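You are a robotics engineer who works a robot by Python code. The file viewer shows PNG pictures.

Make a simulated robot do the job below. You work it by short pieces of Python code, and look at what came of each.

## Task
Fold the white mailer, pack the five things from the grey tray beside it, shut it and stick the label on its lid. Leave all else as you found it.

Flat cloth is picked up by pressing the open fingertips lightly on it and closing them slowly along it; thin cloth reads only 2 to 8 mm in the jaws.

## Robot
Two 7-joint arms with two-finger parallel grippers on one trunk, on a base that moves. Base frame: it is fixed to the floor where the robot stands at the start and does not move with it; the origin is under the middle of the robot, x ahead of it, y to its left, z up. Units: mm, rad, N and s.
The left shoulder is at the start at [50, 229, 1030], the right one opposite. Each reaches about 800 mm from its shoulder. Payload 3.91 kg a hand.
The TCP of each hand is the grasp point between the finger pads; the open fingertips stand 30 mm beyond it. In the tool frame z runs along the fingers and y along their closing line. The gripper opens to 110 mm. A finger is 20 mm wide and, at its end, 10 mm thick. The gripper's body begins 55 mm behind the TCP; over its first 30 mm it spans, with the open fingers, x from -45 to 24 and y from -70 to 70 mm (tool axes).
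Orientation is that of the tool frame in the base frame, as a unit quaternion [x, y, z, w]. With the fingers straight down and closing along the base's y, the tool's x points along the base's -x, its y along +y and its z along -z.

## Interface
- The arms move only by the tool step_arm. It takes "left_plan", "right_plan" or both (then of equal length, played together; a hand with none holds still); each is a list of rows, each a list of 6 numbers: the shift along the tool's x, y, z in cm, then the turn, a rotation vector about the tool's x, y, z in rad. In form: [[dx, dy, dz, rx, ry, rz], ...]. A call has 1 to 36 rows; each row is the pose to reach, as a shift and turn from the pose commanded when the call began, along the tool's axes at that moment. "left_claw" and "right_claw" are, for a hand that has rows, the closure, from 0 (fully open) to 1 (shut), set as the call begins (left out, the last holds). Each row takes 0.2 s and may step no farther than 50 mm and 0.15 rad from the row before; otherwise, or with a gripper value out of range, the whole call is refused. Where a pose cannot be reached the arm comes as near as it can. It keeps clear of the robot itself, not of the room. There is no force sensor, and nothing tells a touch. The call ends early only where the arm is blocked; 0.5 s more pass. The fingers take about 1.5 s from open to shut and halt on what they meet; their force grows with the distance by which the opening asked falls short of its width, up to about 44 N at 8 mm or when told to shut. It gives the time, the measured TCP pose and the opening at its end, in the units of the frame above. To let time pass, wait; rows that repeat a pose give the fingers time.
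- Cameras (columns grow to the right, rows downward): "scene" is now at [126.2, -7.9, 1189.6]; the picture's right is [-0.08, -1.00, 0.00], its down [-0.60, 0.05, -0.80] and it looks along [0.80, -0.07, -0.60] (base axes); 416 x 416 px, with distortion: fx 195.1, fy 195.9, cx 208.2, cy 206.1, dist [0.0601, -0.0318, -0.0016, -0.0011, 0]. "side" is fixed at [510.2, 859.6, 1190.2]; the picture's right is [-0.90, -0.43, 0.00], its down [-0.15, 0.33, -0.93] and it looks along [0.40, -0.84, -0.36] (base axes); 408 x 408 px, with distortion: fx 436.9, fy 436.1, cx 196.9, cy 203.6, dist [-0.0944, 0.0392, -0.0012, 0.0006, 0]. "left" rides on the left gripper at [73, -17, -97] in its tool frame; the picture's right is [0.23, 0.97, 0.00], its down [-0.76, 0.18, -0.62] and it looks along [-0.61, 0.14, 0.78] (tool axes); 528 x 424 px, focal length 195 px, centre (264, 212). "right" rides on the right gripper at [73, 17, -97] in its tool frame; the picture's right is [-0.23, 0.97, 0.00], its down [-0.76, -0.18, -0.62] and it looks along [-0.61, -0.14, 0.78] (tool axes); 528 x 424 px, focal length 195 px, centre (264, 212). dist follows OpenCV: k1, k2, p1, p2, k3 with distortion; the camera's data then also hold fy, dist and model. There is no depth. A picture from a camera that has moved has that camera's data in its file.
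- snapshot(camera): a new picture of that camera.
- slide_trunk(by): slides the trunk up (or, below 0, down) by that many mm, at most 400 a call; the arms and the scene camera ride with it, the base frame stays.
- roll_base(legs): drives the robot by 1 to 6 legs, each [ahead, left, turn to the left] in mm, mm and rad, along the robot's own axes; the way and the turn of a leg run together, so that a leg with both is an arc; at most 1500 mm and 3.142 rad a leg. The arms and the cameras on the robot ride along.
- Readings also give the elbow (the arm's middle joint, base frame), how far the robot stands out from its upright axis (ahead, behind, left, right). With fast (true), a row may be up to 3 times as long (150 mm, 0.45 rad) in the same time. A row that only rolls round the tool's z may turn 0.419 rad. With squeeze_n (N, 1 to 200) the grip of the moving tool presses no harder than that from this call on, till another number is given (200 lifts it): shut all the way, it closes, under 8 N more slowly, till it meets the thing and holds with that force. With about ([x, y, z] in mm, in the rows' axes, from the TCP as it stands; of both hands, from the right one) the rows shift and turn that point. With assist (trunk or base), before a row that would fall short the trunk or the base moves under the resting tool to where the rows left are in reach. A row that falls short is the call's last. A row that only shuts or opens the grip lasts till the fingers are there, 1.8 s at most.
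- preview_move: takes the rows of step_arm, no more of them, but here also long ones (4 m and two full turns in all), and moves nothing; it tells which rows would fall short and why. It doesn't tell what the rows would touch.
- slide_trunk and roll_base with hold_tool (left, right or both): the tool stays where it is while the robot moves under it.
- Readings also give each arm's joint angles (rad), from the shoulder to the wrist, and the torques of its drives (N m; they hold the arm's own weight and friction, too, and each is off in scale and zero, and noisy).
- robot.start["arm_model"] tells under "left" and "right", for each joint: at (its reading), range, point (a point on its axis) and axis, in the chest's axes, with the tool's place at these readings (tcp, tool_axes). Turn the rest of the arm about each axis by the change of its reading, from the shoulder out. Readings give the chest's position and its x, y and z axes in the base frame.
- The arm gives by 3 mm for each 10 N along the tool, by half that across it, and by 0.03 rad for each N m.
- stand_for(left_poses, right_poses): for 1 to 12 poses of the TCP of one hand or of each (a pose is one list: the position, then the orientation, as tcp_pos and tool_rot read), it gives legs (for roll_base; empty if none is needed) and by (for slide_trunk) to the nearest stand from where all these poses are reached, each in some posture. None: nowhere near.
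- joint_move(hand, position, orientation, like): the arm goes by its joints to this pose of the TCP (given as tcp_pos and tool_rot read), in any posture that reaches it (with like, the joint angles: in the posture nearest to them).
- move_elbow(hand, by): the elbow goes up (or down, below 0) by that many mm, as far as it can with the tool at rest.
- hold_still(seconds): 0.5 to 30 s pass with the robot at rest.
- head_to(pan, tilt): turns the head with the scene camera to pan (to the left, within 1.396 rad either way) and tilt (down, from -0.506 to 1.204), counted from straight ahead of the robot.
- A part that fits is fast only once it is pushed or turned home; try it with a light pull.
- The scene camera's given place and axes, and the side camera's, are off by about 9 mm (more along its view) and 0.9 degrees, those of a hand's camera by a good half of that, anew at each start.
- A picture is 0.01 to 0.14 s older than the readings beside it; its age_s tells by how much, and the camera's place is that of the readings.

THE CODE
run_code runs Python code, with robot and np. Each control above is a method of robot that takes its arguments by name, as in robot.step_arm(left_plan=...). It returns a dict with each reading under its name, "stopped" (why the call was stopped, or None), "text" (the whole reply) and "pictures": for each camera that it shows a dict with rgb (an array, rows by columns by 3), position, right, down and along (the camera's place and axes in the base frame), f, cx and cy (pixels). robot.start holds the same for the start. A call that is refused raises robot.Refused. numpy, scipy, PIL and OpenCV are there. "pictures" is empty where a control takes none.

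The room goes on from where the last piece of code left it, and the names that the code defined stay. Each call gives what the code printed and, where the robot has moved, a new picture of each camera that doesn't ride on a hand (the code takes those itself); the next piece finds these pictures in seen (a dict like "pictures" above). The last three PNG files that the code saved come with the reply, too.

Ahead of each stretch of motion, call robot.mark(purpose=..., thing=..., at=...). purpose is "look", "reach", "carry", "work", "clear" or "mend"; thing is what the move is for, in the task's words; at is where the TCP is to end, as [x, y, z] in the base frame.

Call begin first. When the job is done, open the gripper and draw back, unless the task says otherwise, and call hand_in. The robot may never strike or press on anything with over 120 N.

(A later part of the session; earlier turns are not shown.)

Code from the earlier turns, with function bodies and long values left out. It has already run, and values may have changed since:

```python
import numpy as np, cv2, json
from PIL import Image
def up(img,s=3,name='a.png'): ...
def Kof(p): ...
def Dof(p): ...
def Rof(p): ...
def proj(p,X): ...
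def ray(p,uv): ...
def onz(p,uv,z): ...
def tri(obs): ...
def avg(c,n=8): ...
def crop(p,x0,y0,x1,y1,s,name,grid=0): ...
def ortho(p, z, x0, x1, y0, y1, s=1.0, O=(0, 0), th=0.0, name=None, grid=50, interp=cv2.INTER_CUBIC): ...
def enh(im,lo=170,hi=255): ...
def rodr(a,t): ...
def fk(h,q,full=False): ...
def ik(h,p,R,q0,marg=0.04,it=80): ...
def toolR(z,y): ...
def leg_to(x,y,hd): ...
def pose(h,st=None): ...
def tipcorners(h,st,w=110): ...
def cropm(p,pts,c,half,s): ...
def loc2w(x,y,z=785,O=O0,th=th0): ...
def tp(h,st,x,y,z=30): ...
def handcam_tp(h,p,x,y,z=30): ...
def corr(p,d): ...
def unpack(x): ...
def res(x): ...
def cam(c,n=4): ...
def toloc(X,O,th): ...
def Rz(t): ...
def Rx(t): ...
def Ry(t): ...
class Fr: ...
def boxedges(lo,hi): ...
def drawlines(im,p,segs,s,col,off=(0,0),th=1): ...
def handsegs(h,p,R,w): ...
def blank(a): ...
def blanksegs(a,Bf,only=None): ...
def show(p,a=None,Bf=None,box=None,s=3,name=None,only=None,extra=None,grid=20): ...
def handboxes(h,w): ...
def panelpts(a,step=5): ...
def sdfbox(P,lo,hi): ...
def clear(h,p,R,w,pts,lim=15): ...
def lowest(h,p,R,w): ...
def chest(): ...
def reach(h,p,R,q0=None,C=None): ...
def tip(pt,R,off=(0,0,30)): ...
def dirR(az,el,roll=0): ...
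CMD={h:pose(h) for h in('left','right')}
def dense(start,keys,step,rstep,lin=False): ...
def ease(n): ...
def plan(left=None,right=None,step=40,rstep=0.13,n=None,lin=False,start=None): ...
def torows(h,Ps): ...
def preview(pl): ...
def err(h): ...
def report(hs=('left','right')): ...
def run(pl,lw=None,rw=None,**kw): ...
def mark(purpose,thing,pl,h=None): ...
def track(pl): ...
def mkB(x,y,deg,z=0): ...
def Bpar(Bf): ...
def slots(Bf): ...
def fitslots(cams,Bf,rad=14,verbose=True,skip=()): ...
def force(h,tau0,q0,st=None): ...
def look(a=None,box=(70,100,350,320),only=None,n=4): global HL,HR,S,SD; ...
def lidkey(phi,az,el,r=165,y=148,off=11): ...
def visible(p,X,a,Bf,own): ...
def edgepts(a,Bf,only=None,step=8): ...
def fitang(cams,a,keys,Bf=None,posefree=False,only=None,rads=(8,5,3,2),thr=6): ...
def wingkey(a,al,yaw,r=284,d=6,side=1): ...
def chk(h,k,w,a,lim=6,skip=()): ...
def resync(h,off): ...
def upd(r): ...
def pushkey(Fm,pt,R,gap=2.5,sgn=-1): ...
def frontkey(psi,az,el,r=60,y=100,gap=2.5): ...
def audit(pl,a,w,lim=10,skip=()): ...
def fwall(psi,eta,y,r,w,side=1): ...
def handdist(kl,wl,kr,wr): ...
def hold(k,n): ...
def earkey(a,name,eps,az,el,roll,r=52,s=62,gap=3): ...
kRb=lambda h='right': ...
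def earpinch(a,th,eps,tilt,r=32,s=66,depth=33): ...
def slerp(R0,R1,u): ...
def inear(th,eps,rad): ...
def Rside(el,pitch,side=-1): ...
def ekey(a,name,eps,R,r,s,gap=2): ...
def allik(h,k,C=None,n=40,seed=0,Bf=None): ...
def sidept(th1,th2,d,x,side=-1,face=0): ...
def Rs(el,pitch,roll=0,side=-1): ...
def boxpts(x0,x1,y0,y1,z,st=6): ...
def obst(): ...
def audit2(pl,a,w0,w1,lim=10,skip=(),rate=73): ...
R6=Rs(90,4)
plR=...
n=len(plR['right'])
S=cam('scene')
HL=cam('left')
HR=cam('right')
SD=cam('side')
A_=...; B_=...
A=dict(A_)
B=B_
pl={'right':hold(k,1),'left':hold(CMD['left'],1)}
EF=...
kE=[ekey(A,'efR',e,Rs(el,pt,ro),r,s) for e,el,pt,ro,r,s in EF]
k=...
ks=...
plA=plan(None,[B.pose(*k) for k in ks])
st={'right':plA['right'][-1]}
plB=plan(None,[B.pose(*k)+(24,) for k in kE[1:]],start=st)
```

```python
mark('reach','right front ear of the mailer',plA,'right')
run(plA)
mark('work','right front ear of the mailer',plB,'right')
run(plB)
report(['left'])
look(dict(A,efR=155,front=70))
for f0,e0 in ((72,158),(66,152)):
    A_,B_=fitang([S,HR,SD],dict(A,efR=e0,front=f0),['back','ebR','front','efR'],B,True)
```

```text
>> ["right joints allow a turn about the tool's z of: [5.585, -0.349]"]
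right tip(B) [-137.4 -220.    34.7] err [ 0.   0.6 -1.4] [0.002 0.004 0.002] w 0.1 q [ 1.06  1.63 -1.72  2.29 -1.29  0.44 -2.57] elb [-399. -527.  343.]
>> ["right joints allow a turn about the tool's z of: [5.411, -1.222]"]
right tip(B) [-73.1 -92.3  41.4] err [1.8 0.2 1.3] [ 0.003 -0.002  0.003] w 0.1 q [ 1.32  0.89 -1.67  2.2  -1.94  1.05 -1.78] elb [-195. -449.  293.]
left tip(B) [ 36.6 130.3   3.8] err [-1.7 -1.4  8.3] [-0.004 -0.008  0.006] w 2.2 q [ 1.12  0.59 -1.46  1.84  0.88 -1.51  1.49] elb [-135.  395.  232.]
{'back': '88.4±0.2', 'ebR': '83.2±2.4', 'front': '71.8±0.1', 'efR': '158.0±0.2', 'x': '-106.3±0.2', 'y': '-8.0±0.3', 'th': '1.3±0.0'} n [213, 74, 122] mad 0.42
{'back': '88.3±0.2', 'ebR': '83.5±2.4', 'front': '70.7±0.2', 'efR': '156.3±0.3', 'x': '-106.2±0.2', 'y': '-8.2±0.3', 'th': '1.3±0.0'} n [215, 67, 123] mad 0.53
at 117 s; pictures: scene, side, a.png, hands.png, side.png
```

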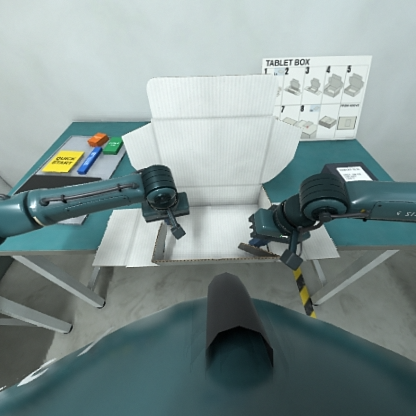

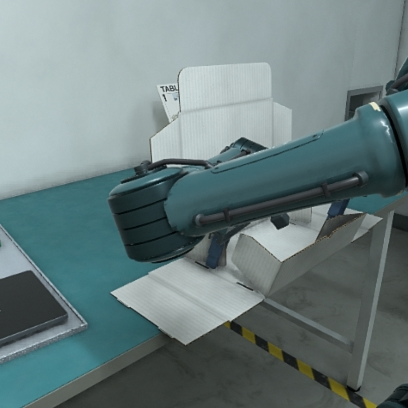

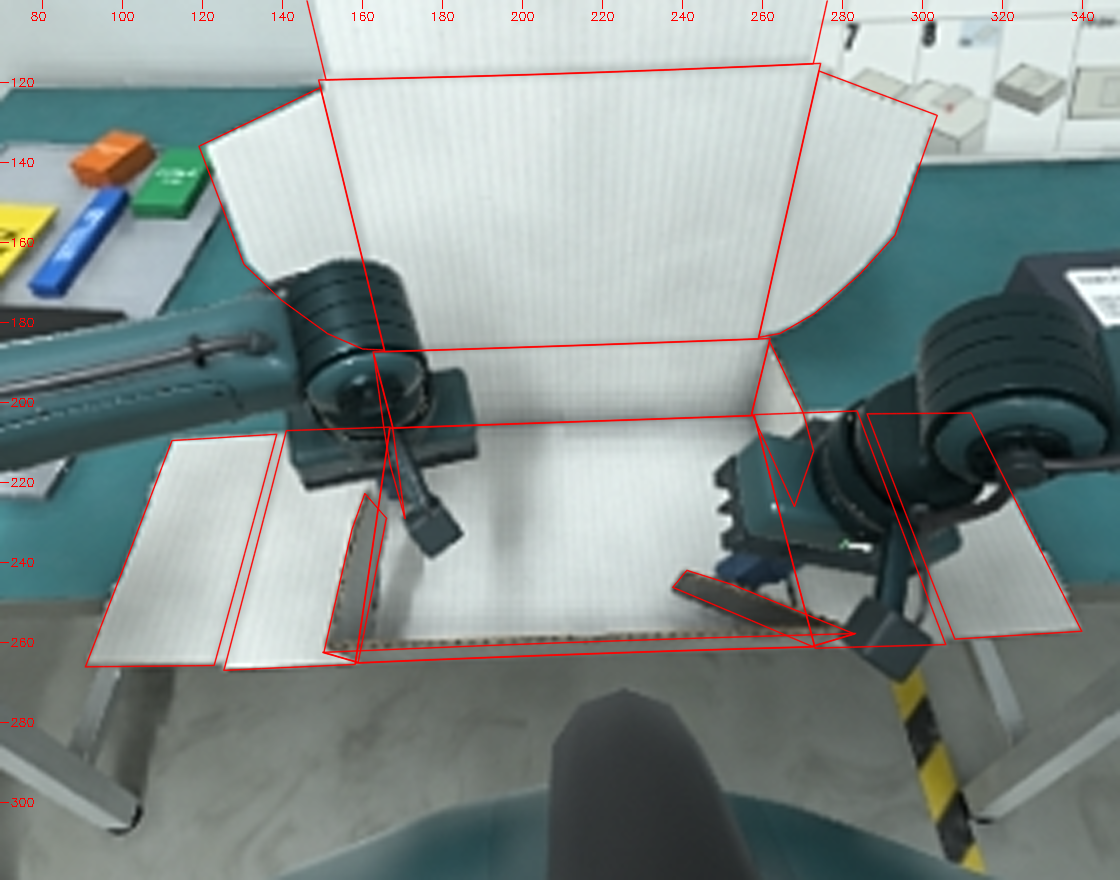

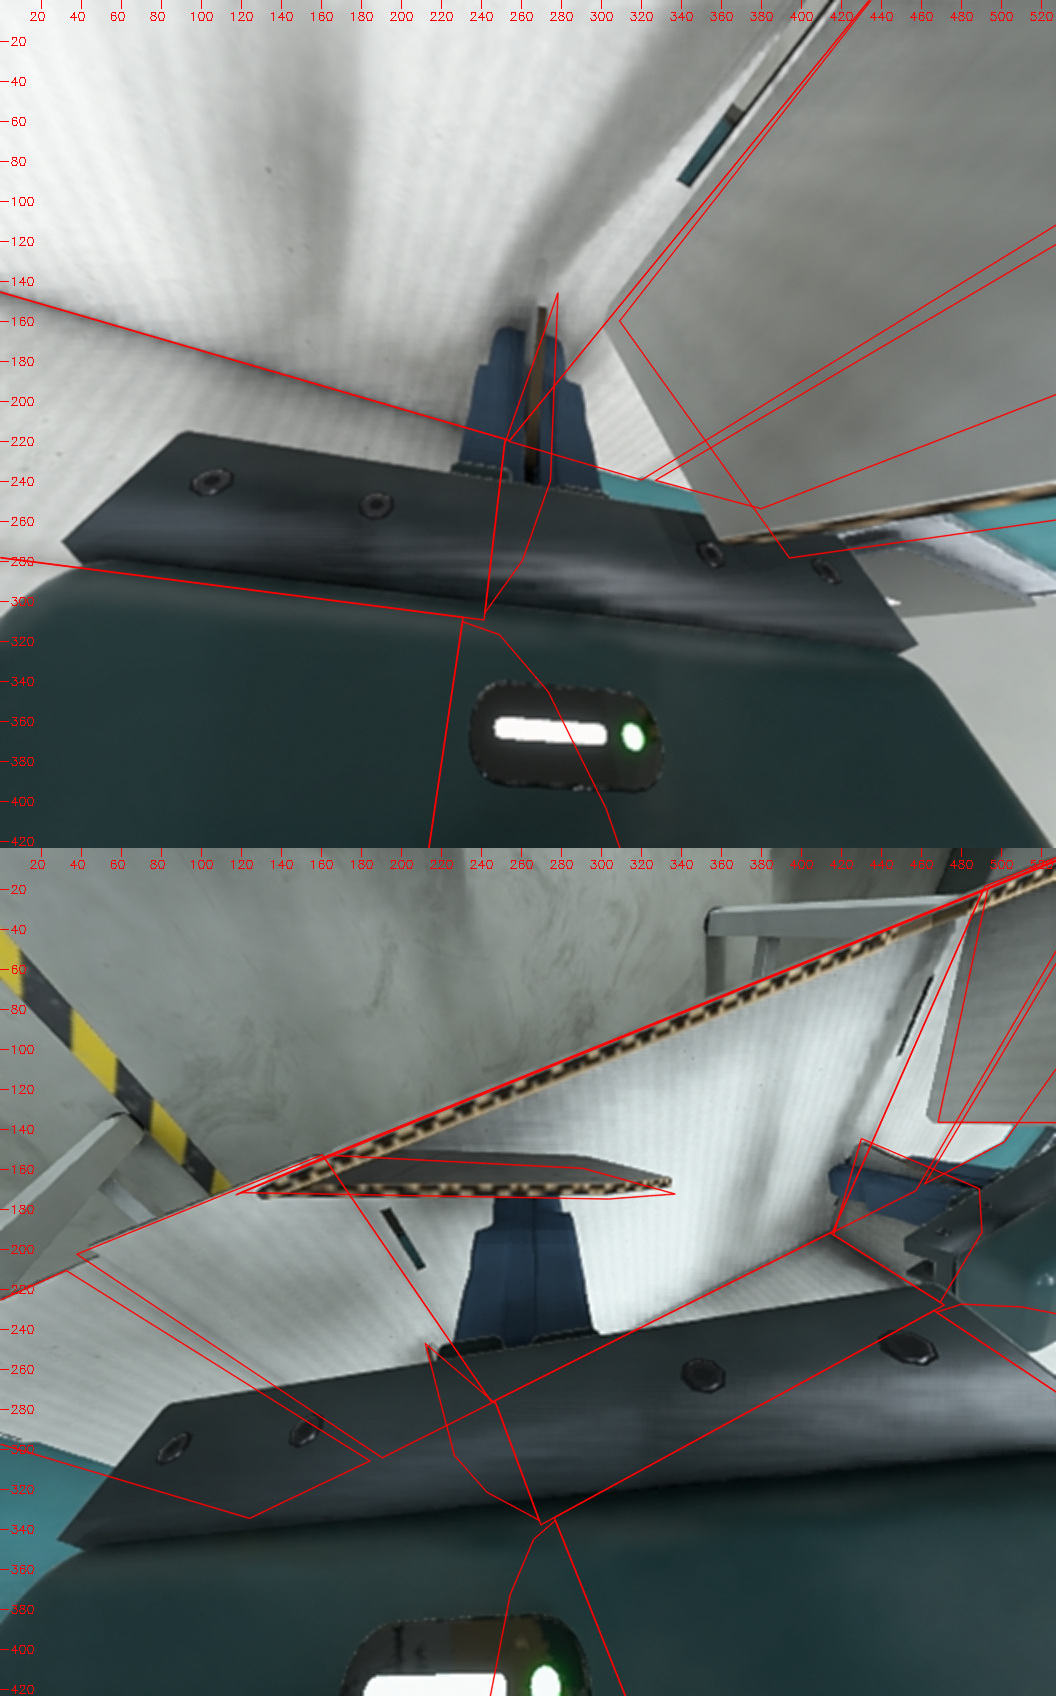

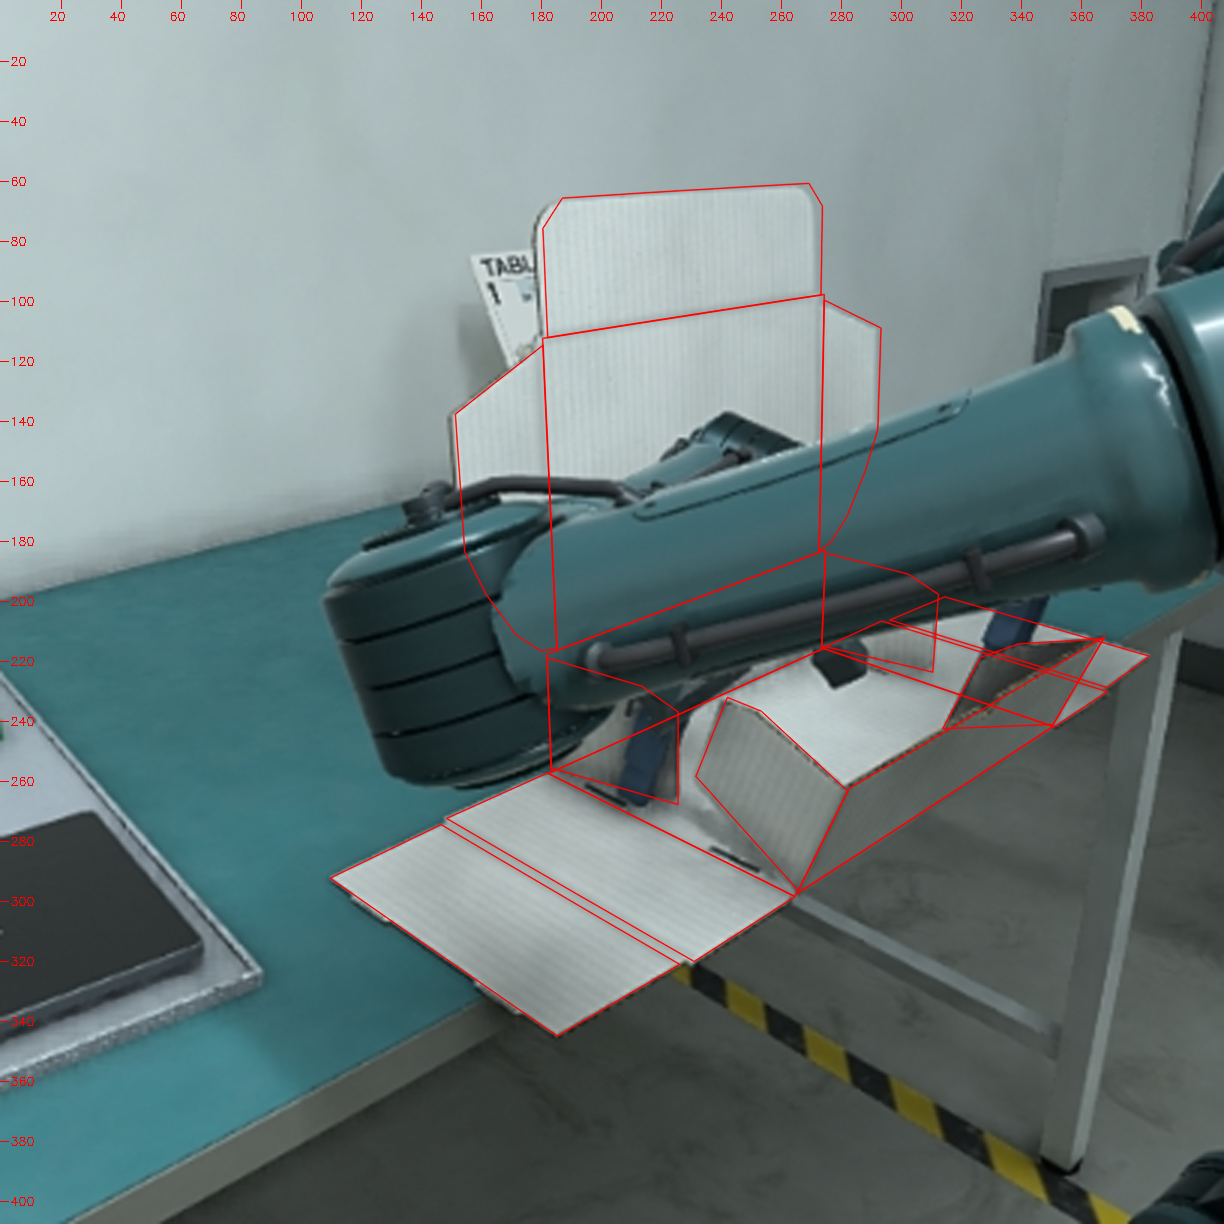

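```python
A=dict(A_);B=B_;A.update(efR=80,front=72,ebR=82.5);kLb=kRb('left')
def sidekey(th1,th2,R,w,d,x,gap=0,side=-1):
    "the inner finger's tip against the outer face of the inner panel"
    n='L' if side>0 else 'R';Fm=blank({'o'+n:th1,'i'+n:th2})['i'+n][1];nn=-Fm.R[:,2]
    yc=-side*(w/2+5);cs=np.array([R@np.array([a,b,0]) for a in(-10,10) for b in(-5,5)])
    pt=Fm.w([x,side*(238+d),0])+[0,0,-1.25]+(1.25+gap-(cs@nn).min())*nn
    return tip(pt,R,(0,yc,30))
def sideA(a,th1,th2,side=-1):
    n='L' if side>0 else 'R';b=dict(a);b['o'+n]=th1;b['i'+n]=th2;return b
def clr(h,k,w,a,lim=10,skip=()):
    pts={n:v for n,v in panelpts(a).items() if n not in skip};pts.update({n:v for n,v in obst().items() if n not in skip});return clear(h,*k,w,pts,lim)
LS=[(0,0,0,22,52,38,-79,7),(12,0,2,22,50,38,-79,0),(30,0,8,22,44,40,-78,0),(50,0,16,21,36,42,-77,0),(70,0,26,19,26,44,-76,0),(90,0,35,17,16,46,-75,0),
    (91,20,41,16,10,48,-74,0),(91,45,48,15,4,48,-72,0),(90,70,56,13,0,46,-70,0),(90,90,64,12,0,44,-68,0)]
q=np.array([0.9,1.3,-1.6,1.6,-0.8,0.8,-2.7]);kS=[]
for th1,th2,el,pt,ro,d,x,g in LS:
    k=sidekey(th1,th2,Rs(el,pt,ro),60,d,x,g);kS.append(k);q,er=reach('right',*B.pose(*k),q)
    lo=k[0]+k[1]@[0,-30,30]
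    print(th1,th2,(k[0]+k[1]@[0,35,30]).round(),'lower',lo.round(),clr('right',k,60,sideA(A,th1,th2))[:3],q.round(2),round(er,4))
```

```text
0 0 [ -79. -276.  -20.] lower [-126. -257.  -60.] [(6.4, 'iR', 'F+'), (9.5, 'iR', 'f+')] [-0.17  0.92 -0.44  1.3  -0.34  1.26 -2.95] 0.0004
12 0 [ -79. -276.   13.] lower [-125. -259.  -29.] [(3.0, 'iR', 'f+'), (4.2, 'iR', 'F+')] [-0.25  1.02 -0.38  1.46 -0.31  1.17 -2.96] 0.0001
30 0 [ -78. -266.   54.] lower [-120. -256.    5.] [(2.4, 'iR', 'f+'), (8.3, 'iR', 'F+')] [-0.4   1.12 -0.19  1.68 -0.37  1.01 -2.96] 0.0
50 0 [ -77. -241.   93.] lower [-113. -242.   39.] [(2.5, 'iR', 'f+')] [-0.54  1.24 -0.01  1.9  -0.47  0.83 -2.95] 0.0004
70 0 [ -76. -202.  122.] lower [-103. -220.   65.] [(2.1, 'iR', 'f+')] [-0.58  1.43  0.05  2.1  -0.6   0.61 -2.92] 0.001
90 0 [ -75. -156.  135.] lower [ -92. -187.   81.] [(2.6, 'iR', 'f+')] [-0.87  1.76  0.32  2.24 -0.59  0.35 -2.95] 0.0008
91 20 [ -74. -133.  136.] lower [ -85. -173.   85.] [(1.3, 'iR', 'f+')] [-0.82  1.95  0.29  2.28 -0.66  0.22 -2.87] 0.0002
91 45 [ -72. -112.  124.] lower [ -76. -159.   80.] [(0.4, 'iR', 'f+'), (5.2, 'efR', 'f-')] [-0.82  2.22  0.27  2.3  -0.69  0.07 -2.81] 0.0005
90 70 [ -70. -102.  108.] lower [ -70. -156.   71.] [(0.9, 'iR', 'f+'), (2.3, 'efR', 'f-'), (7.1, 'oR', 'f-')] [-0.8   2.48  0.25  2.29 -0.67  0.   -2.76] 0.0001
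90 90 [-68. -99.  92.] lower [ -68. -157.   64.] [(0.7, 'iR', 'f+'), (2.5, 'efR', 'f-'), (8.8, 'oR', 'f-')] [-0.86  2.5   0.37  2.28 -1.82  0.21 -1.58] 0.0002
at 117 s; pictures: none, as the robot has not moved
```

```python
ksR=[tip((-54,-120,50),Rs(68,9,0)),tip((-46,-165,56),Rs(58,12,8)),tip((-66,-215,54),Rs(44,16,20)),tip((-118,-255,36),Rs(28,19,34))]
pl1=plan(None,[B.pose(*k) for k in ksR]);audit2(pl1,A,0,0,6,skip=('efR',))
k0=kS[0];kU=[(k0[0]+[-56,-6,20],Rs(10,21,46)),(k0[0]+[-42,-3,0],k0[1]),k0]
pl2=plan(None,[B.pose(*k) for k in kU],start={'right':pl1['right'][-1]})
pl3=plan(None,[B.pose(*k)+(26,) for k in kS[1:6]],start={'right':pl2['right'][-1]})
pl4=plan(None,[B.pose(*k)+(16,) for k in kS[6:]],start={'right':pl3['right'][-1]})
print([len(p['right']) for p in(pl1,pl2,pl3,pl4)])
preview({'right':pl1['right']+pl2['right']+pl3['right']+pl4['right']})
audit2({'right':pl1['right']+pl2['right']},A,60,60,9,skip=('efR','front'))
```

```text
[10, 8, 10, 7]
preview 35 rows: every row is in reach
right 17 [-105. -266.  -42.] w60 [(6.4, 'iR', 'F+'), (7.4, 'iR', 'F+')] ik 0.0 elbow [-527. -452.  131.]
at 117 s; pictures: scene, side
```

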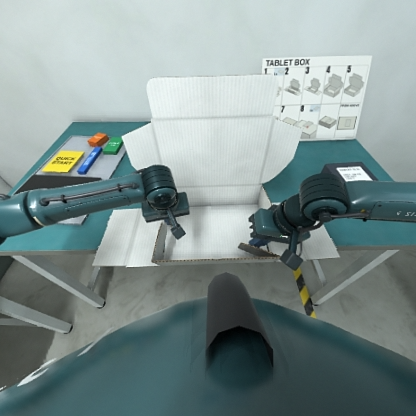

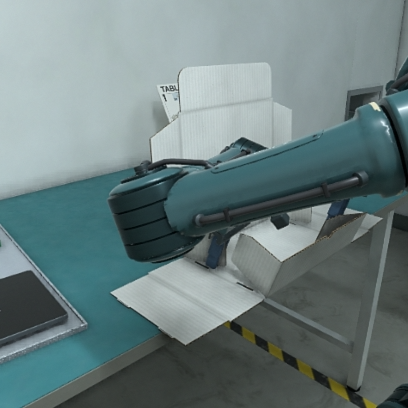

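```python
mark('clear','right front ear of the mailer',pl1,'right')
run(pl1)
mark('reach','right side panel of the mailer',pl2,'right')
run(pl2,rw=60)
look(A)
for e0 in (76,84):
    A_,B_=fitang([S,HR,SD],dict(A,efR=e0),['back','ebR','front','efR'],B,True)
```

```text
>> ["right joints allow a turn about the tool's z of: [6.283, -0.524]"]
right tip(B) [-116.6 -253.5   34.8] err [ 1.3  1.5 -1.2] [ 0.002 -0.002 -0.001] w 0.1 q [-0.48  0.7   0.35  1.97 -1.3   1.28 -2.51] elb [-486. -419.  130.]
>> ["right joints allow a turn about the tool's z of: [6.283, -0.524]"]
right tip(B) [-102.8 -265.2  -43. ] err [ 1.9  0.5 -1. ] [-0.001  0.001  0.003] w 59.9 q [-0.23  0.51  0.18  1.3  -0.98  1.52 -2.61] elb [-440. -368.   81.]
{'back': '87.5±0.2', 'ebR': '82.9±0.4', 'front': '67.1±0.3', 'efR': '85.6±0.6', 'x': '-105.8±0.3', 'y': '-8.5±0.3', 'th': '1.3±0.1'} n [283, 123, 125] mad 0.48
{'back': '87.5±0.2', 'ebR': '82.9±0.4', 'front': '67.1±0.3', 'efR': '85.6±0.6', 'x': '-105.8±0.3', 'y': '-8.5±0.3', 'th': '1.3±0.1'} n [282, 124, 125] mad 0.48
at 123 s; pictures: scene, side, a.png, hands.png, side.png
```

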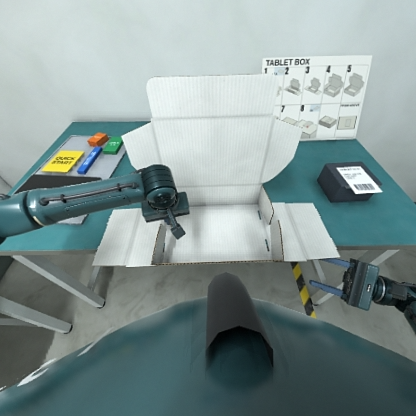

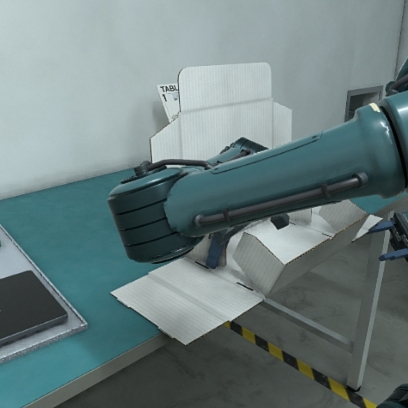

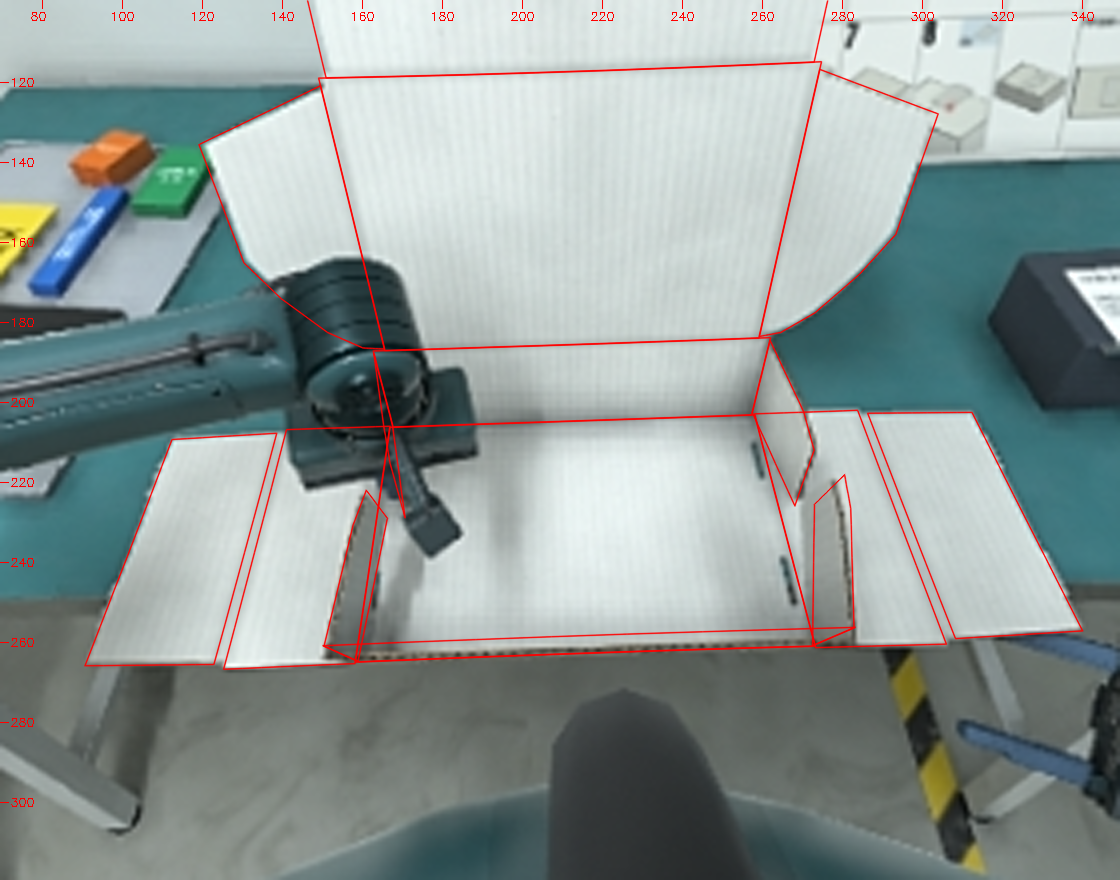

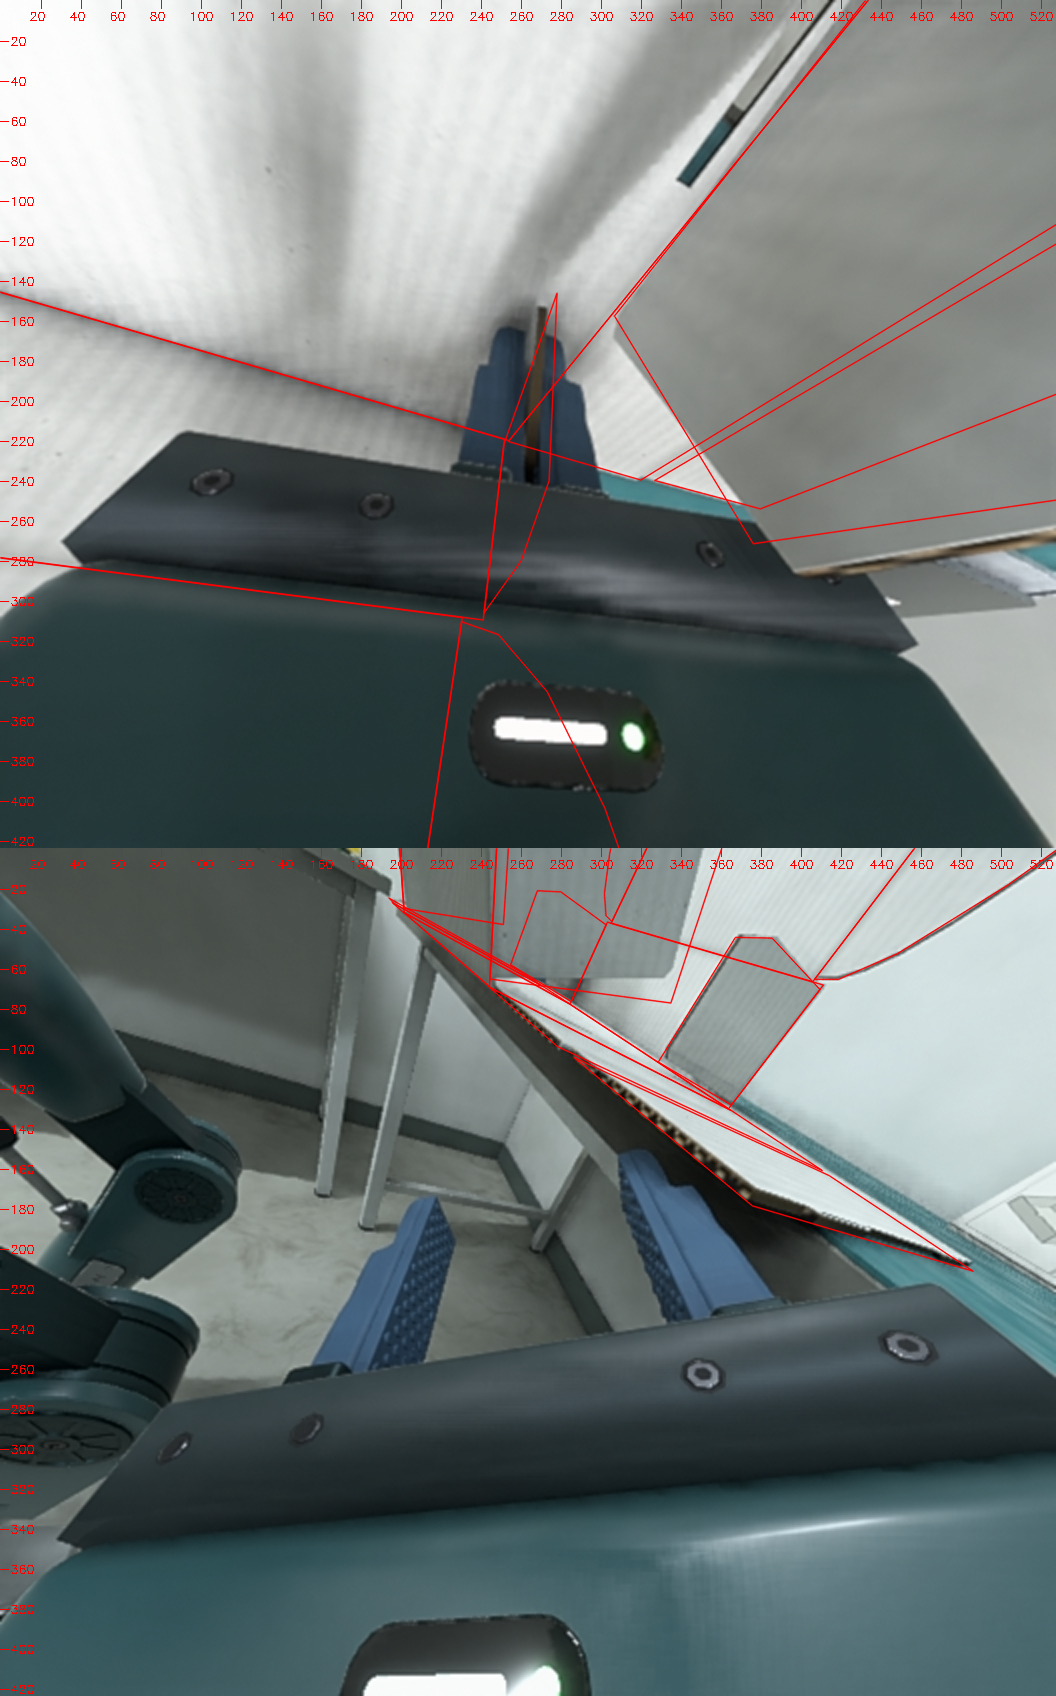

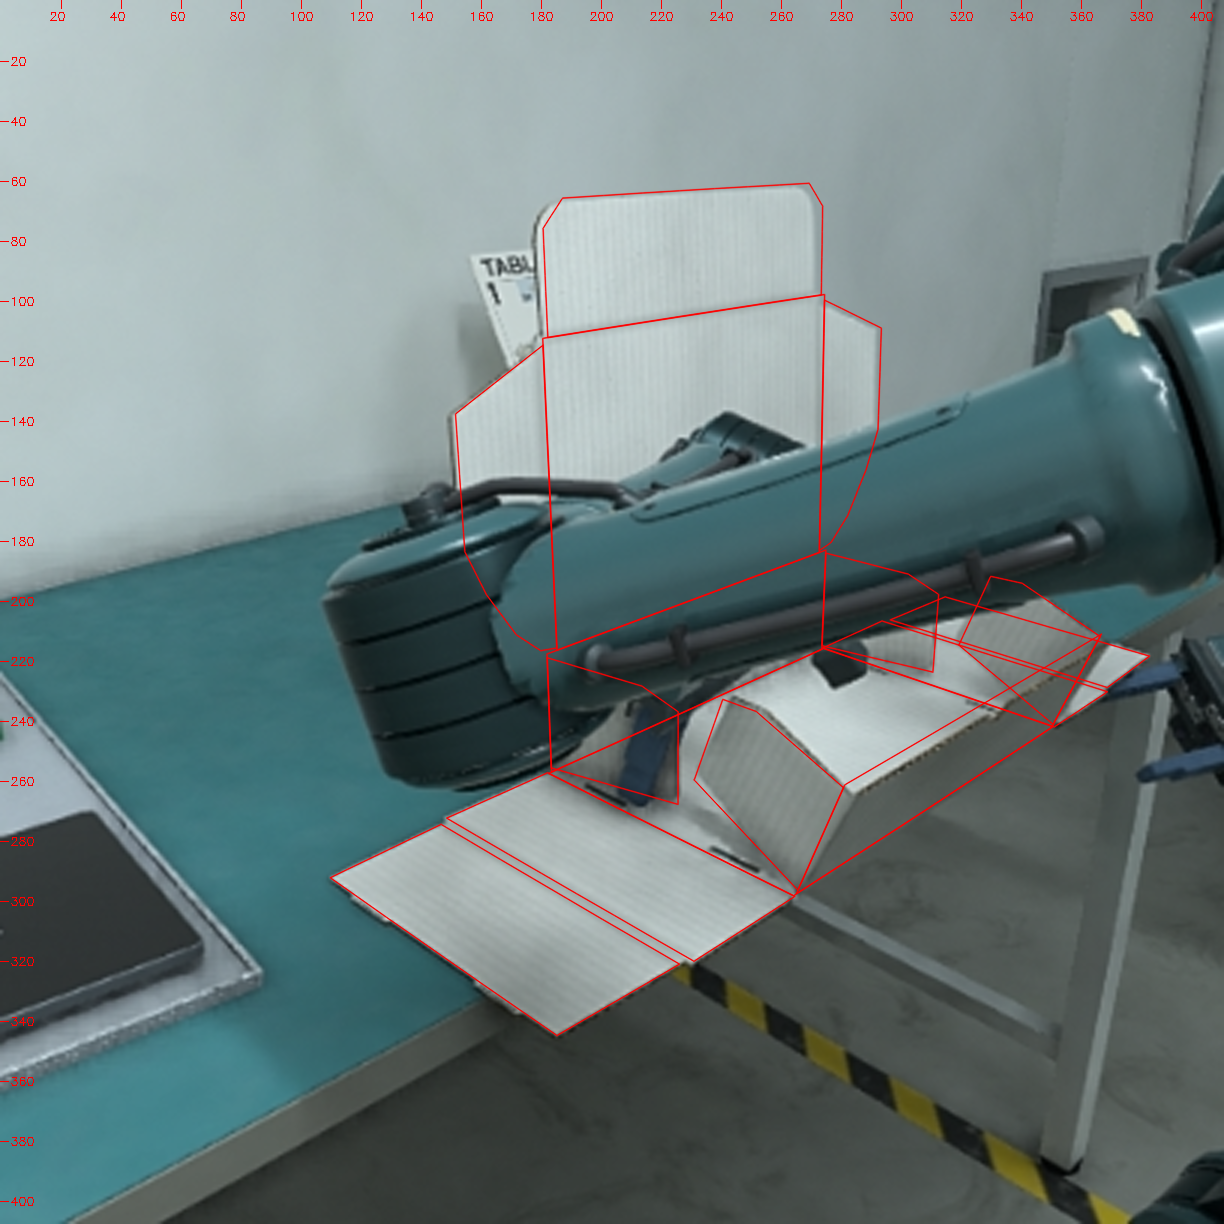

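```python
A=dict(A_)
mark('work','right side wall of the mailer',pl3,'right')
run(pl3)
report(['left'])
look(dict(A,oR=88))
for o0,i0 in ((88,0),(80,12)):
    A_,B_=fitang([S,HR,SD],dict(A,oR=o0,iR=i0,ebR=90,efR=90),['back','ebR','front','efR','oR','iR'],B,True)
```

```text
>> ["right joints allow a turn about the tool's z of: [5.411, -0.698]"]
right tip(B) [ -81.9 -170.9  104.4] err [ 2.2  1.8 -1.1] [-0.001 -0.002 -0.   ] w 60.2 q [-0.18  0.82  0.1   2.24 -1.55  1.2  -2.31] elb [-418. -444.  137.]
left tip(B) [ 36.4 130.6   3.9] err [-1.8 -1.2  8.4] [-0.004 -0.008  0.006] w 2.2 q [ 1.12  0.6  -1.46  1.84  0.88 -1.51  1.48] elb [-135.  394.  235.]
{'back': '87.3±0.1', 'ebR': '91.3±0.7', 'front': '68.4±0.2', 'efR': '98.0±1.1', 'oR': '87.4±0.5', 'iR': '9.1±0.9', 'x': '-106.7±0.3', 'y': '-8.3±0.3', 'th': '1.1±0.1'} n [262, 92, 122] mad 0.43
{'back': '87.3±0.1', 'ebR': '91.4±0.7', 'front': '68.4±0.2', 'efR': '98.6±1.1', 'oR': '87.3±0.5', 'iR': '9.1±1.0', 'x': '-106.7±0.3', 'y': '-8.3±0.3', 'th': '1.1±0.1'} n [263, 92, 122] mad 0.42
at 126 s; pictures: scene, side, a.png, hands.png, side.png
```

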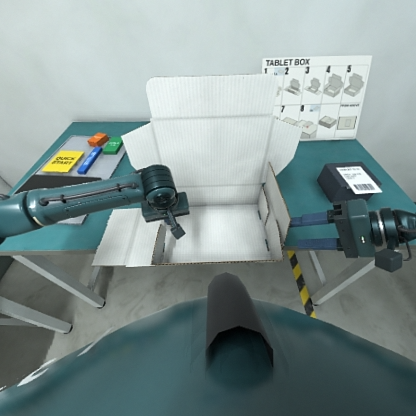

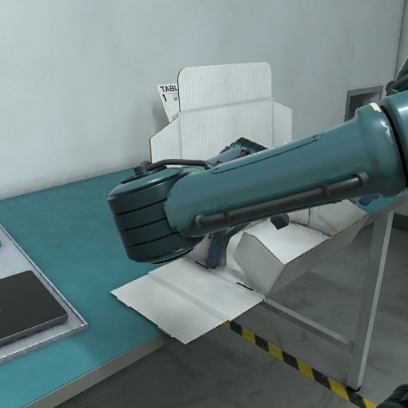

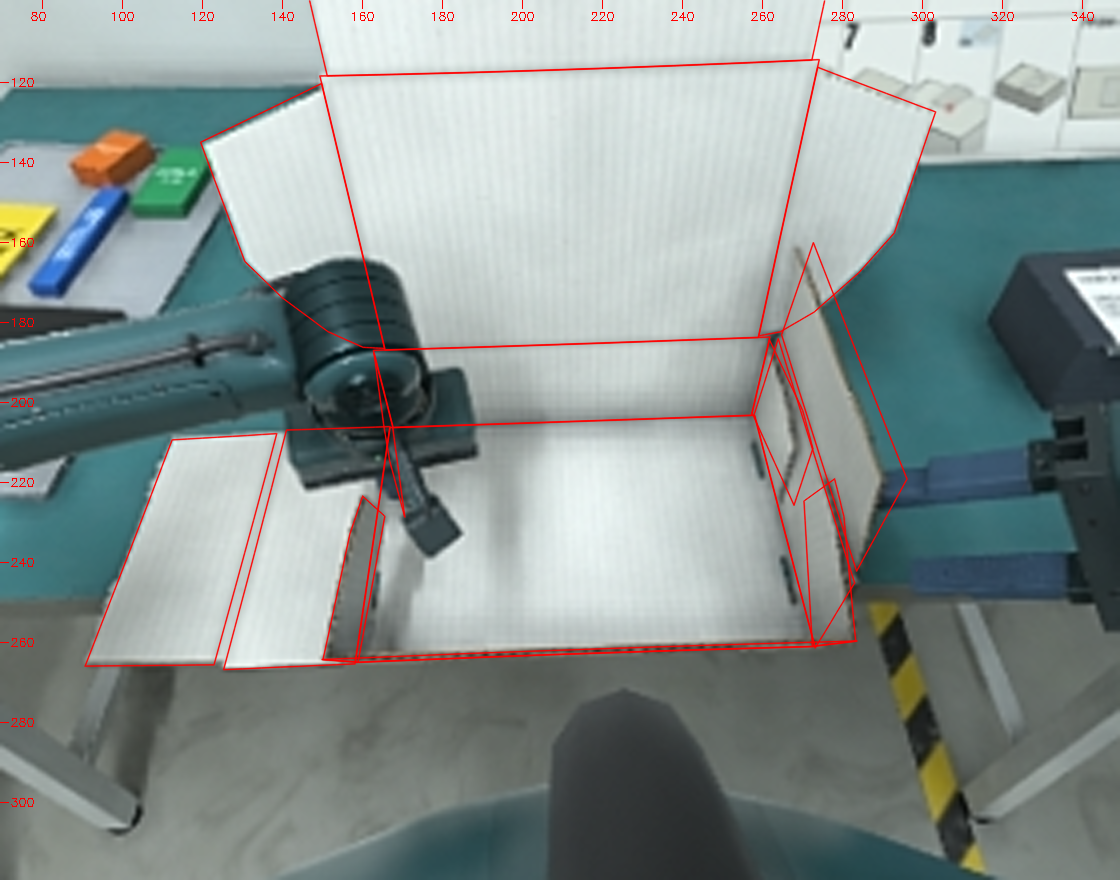

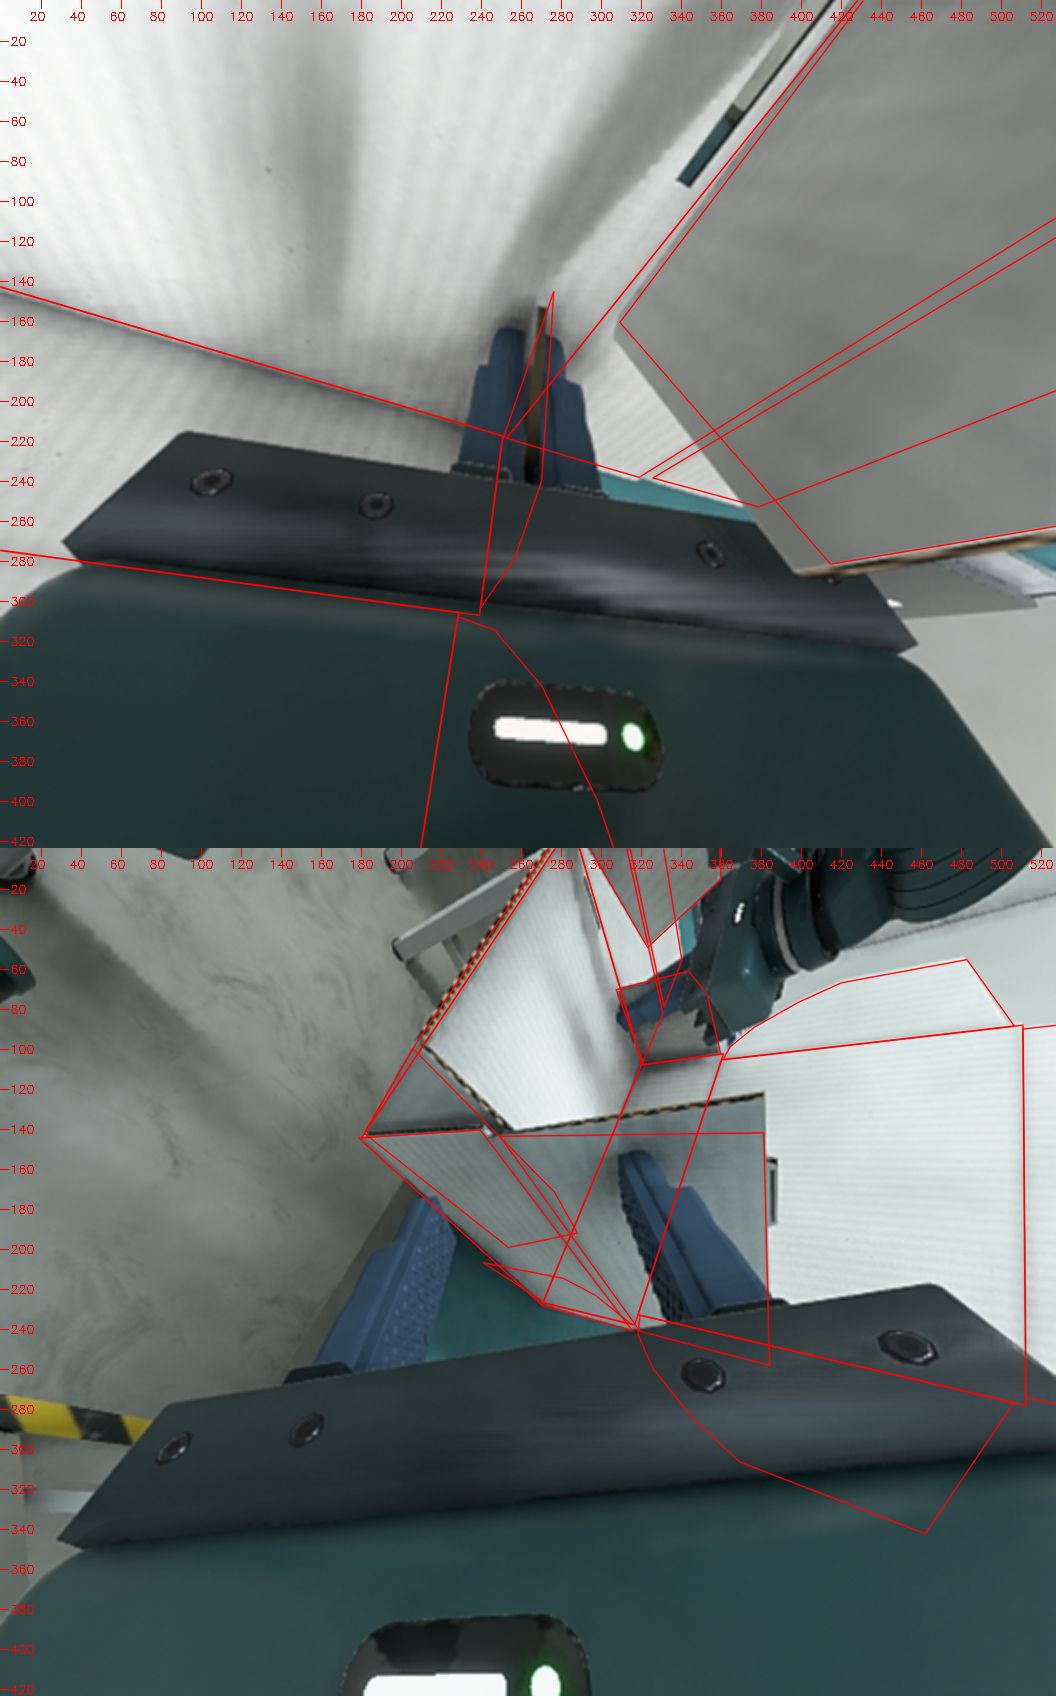

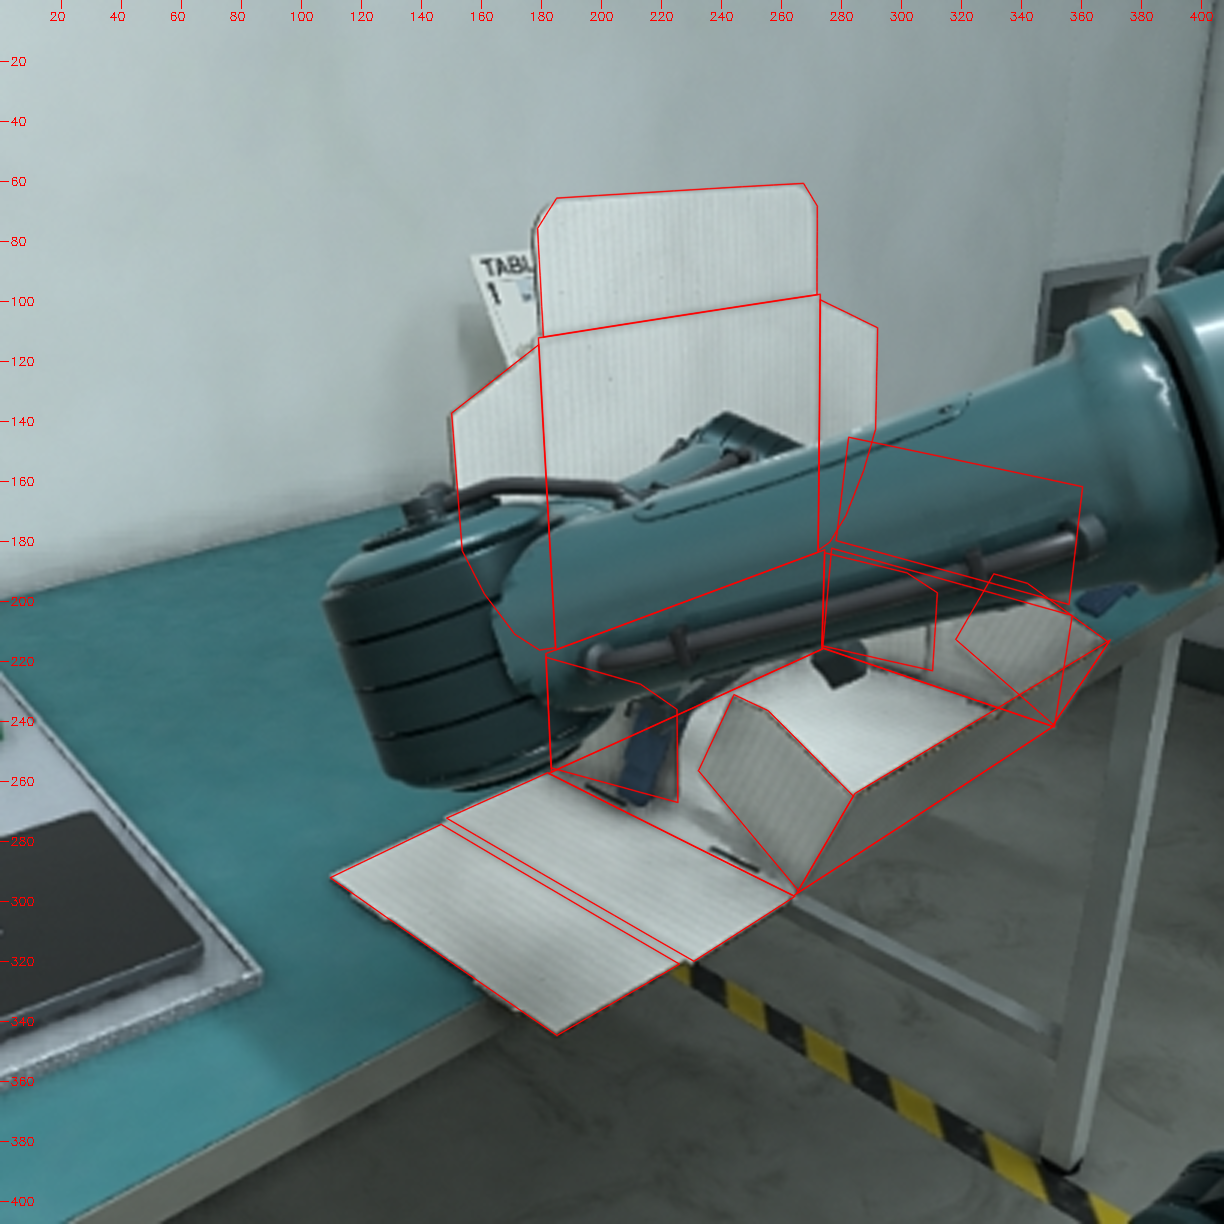

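```python
A=dict(A_);B=B_;A['front']=67.5
ks=[sidekey(th1,th2,Rs(el,pt,ro),60,d,x) for th1,th2,el,pt,ro,d,x in[(90,22,41,16,10,48,-72),(90,42,47,15,5,48,-69),(90,62,53,14,1,47,-66)]]
pl=plan(None,[B.pose(*k)+(13,) for k in ks]);print(len(pl['right']));preview(pl)
mark('work','right side wall of the mailer',pl,'right')
run(pl)
report(['left'])
look(dict(A,oR=91,iR=60,efR=105,ebR=93))
for o0,i0 in ((91,60),(98,45)):
    A_,B_=fitang([S,HR,SD],dict(A,oR=o0,iR=i0,ebR=93,efR=105),['back','ebR','front','efR','oR','iR'],B,True)
```

```text
5
preview 5 rows: every row is in reach
>> ["right joints allow a turn about the tool's z of: [5.585, -0.873]"]
right tip(B) [ -65.3 -132.8   93. ] err [ 1.3 -0.1  0.4] [ 0.004 -0.002  0.003] w 60.2 q [ 0.24  0.83 -0.33  2.28 -1.89  1.37 -2.24] elb [-325. -447.  148.]
left tip(B) [ 36.5 130.7   3.8] err [-1.8 -1.3  8.3] [-0.004 -0.008  0.006] w 2.2 q [ 1.12  0.59 -1.46  1.84  0.88 -1.51  1.48] elb [-136.  394.  235.]
{'back': '87.6±0.2', 'ebR': '91.4±0.6', 'front': '69.6±0.2', 'efR': '102.1±0.9', 'oR': '89.2±0.3', 'iR': '61.8±0.4', 'x': '-106.4±0.3', 'y': '-8.7±0.3', 'th': '1.1±0.1'} n [217, 71, 120] mad 0.48
{'back': '87.6±0.2', 'ebR': '90.9±0.9', 'front': '69.5±0.2', 'efR': '110.6±1.1', 'oR': '92.3±0.9', 'iR': '54.7±1.9', 'x': '-106.3±0.3', 'y': '-8.9±0.3', 'th': '1.1±0.1'} n [224, 56, 120] mad 0.47
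at 127 s; pictures: scene, side, a.png, hands.png, side.png
```

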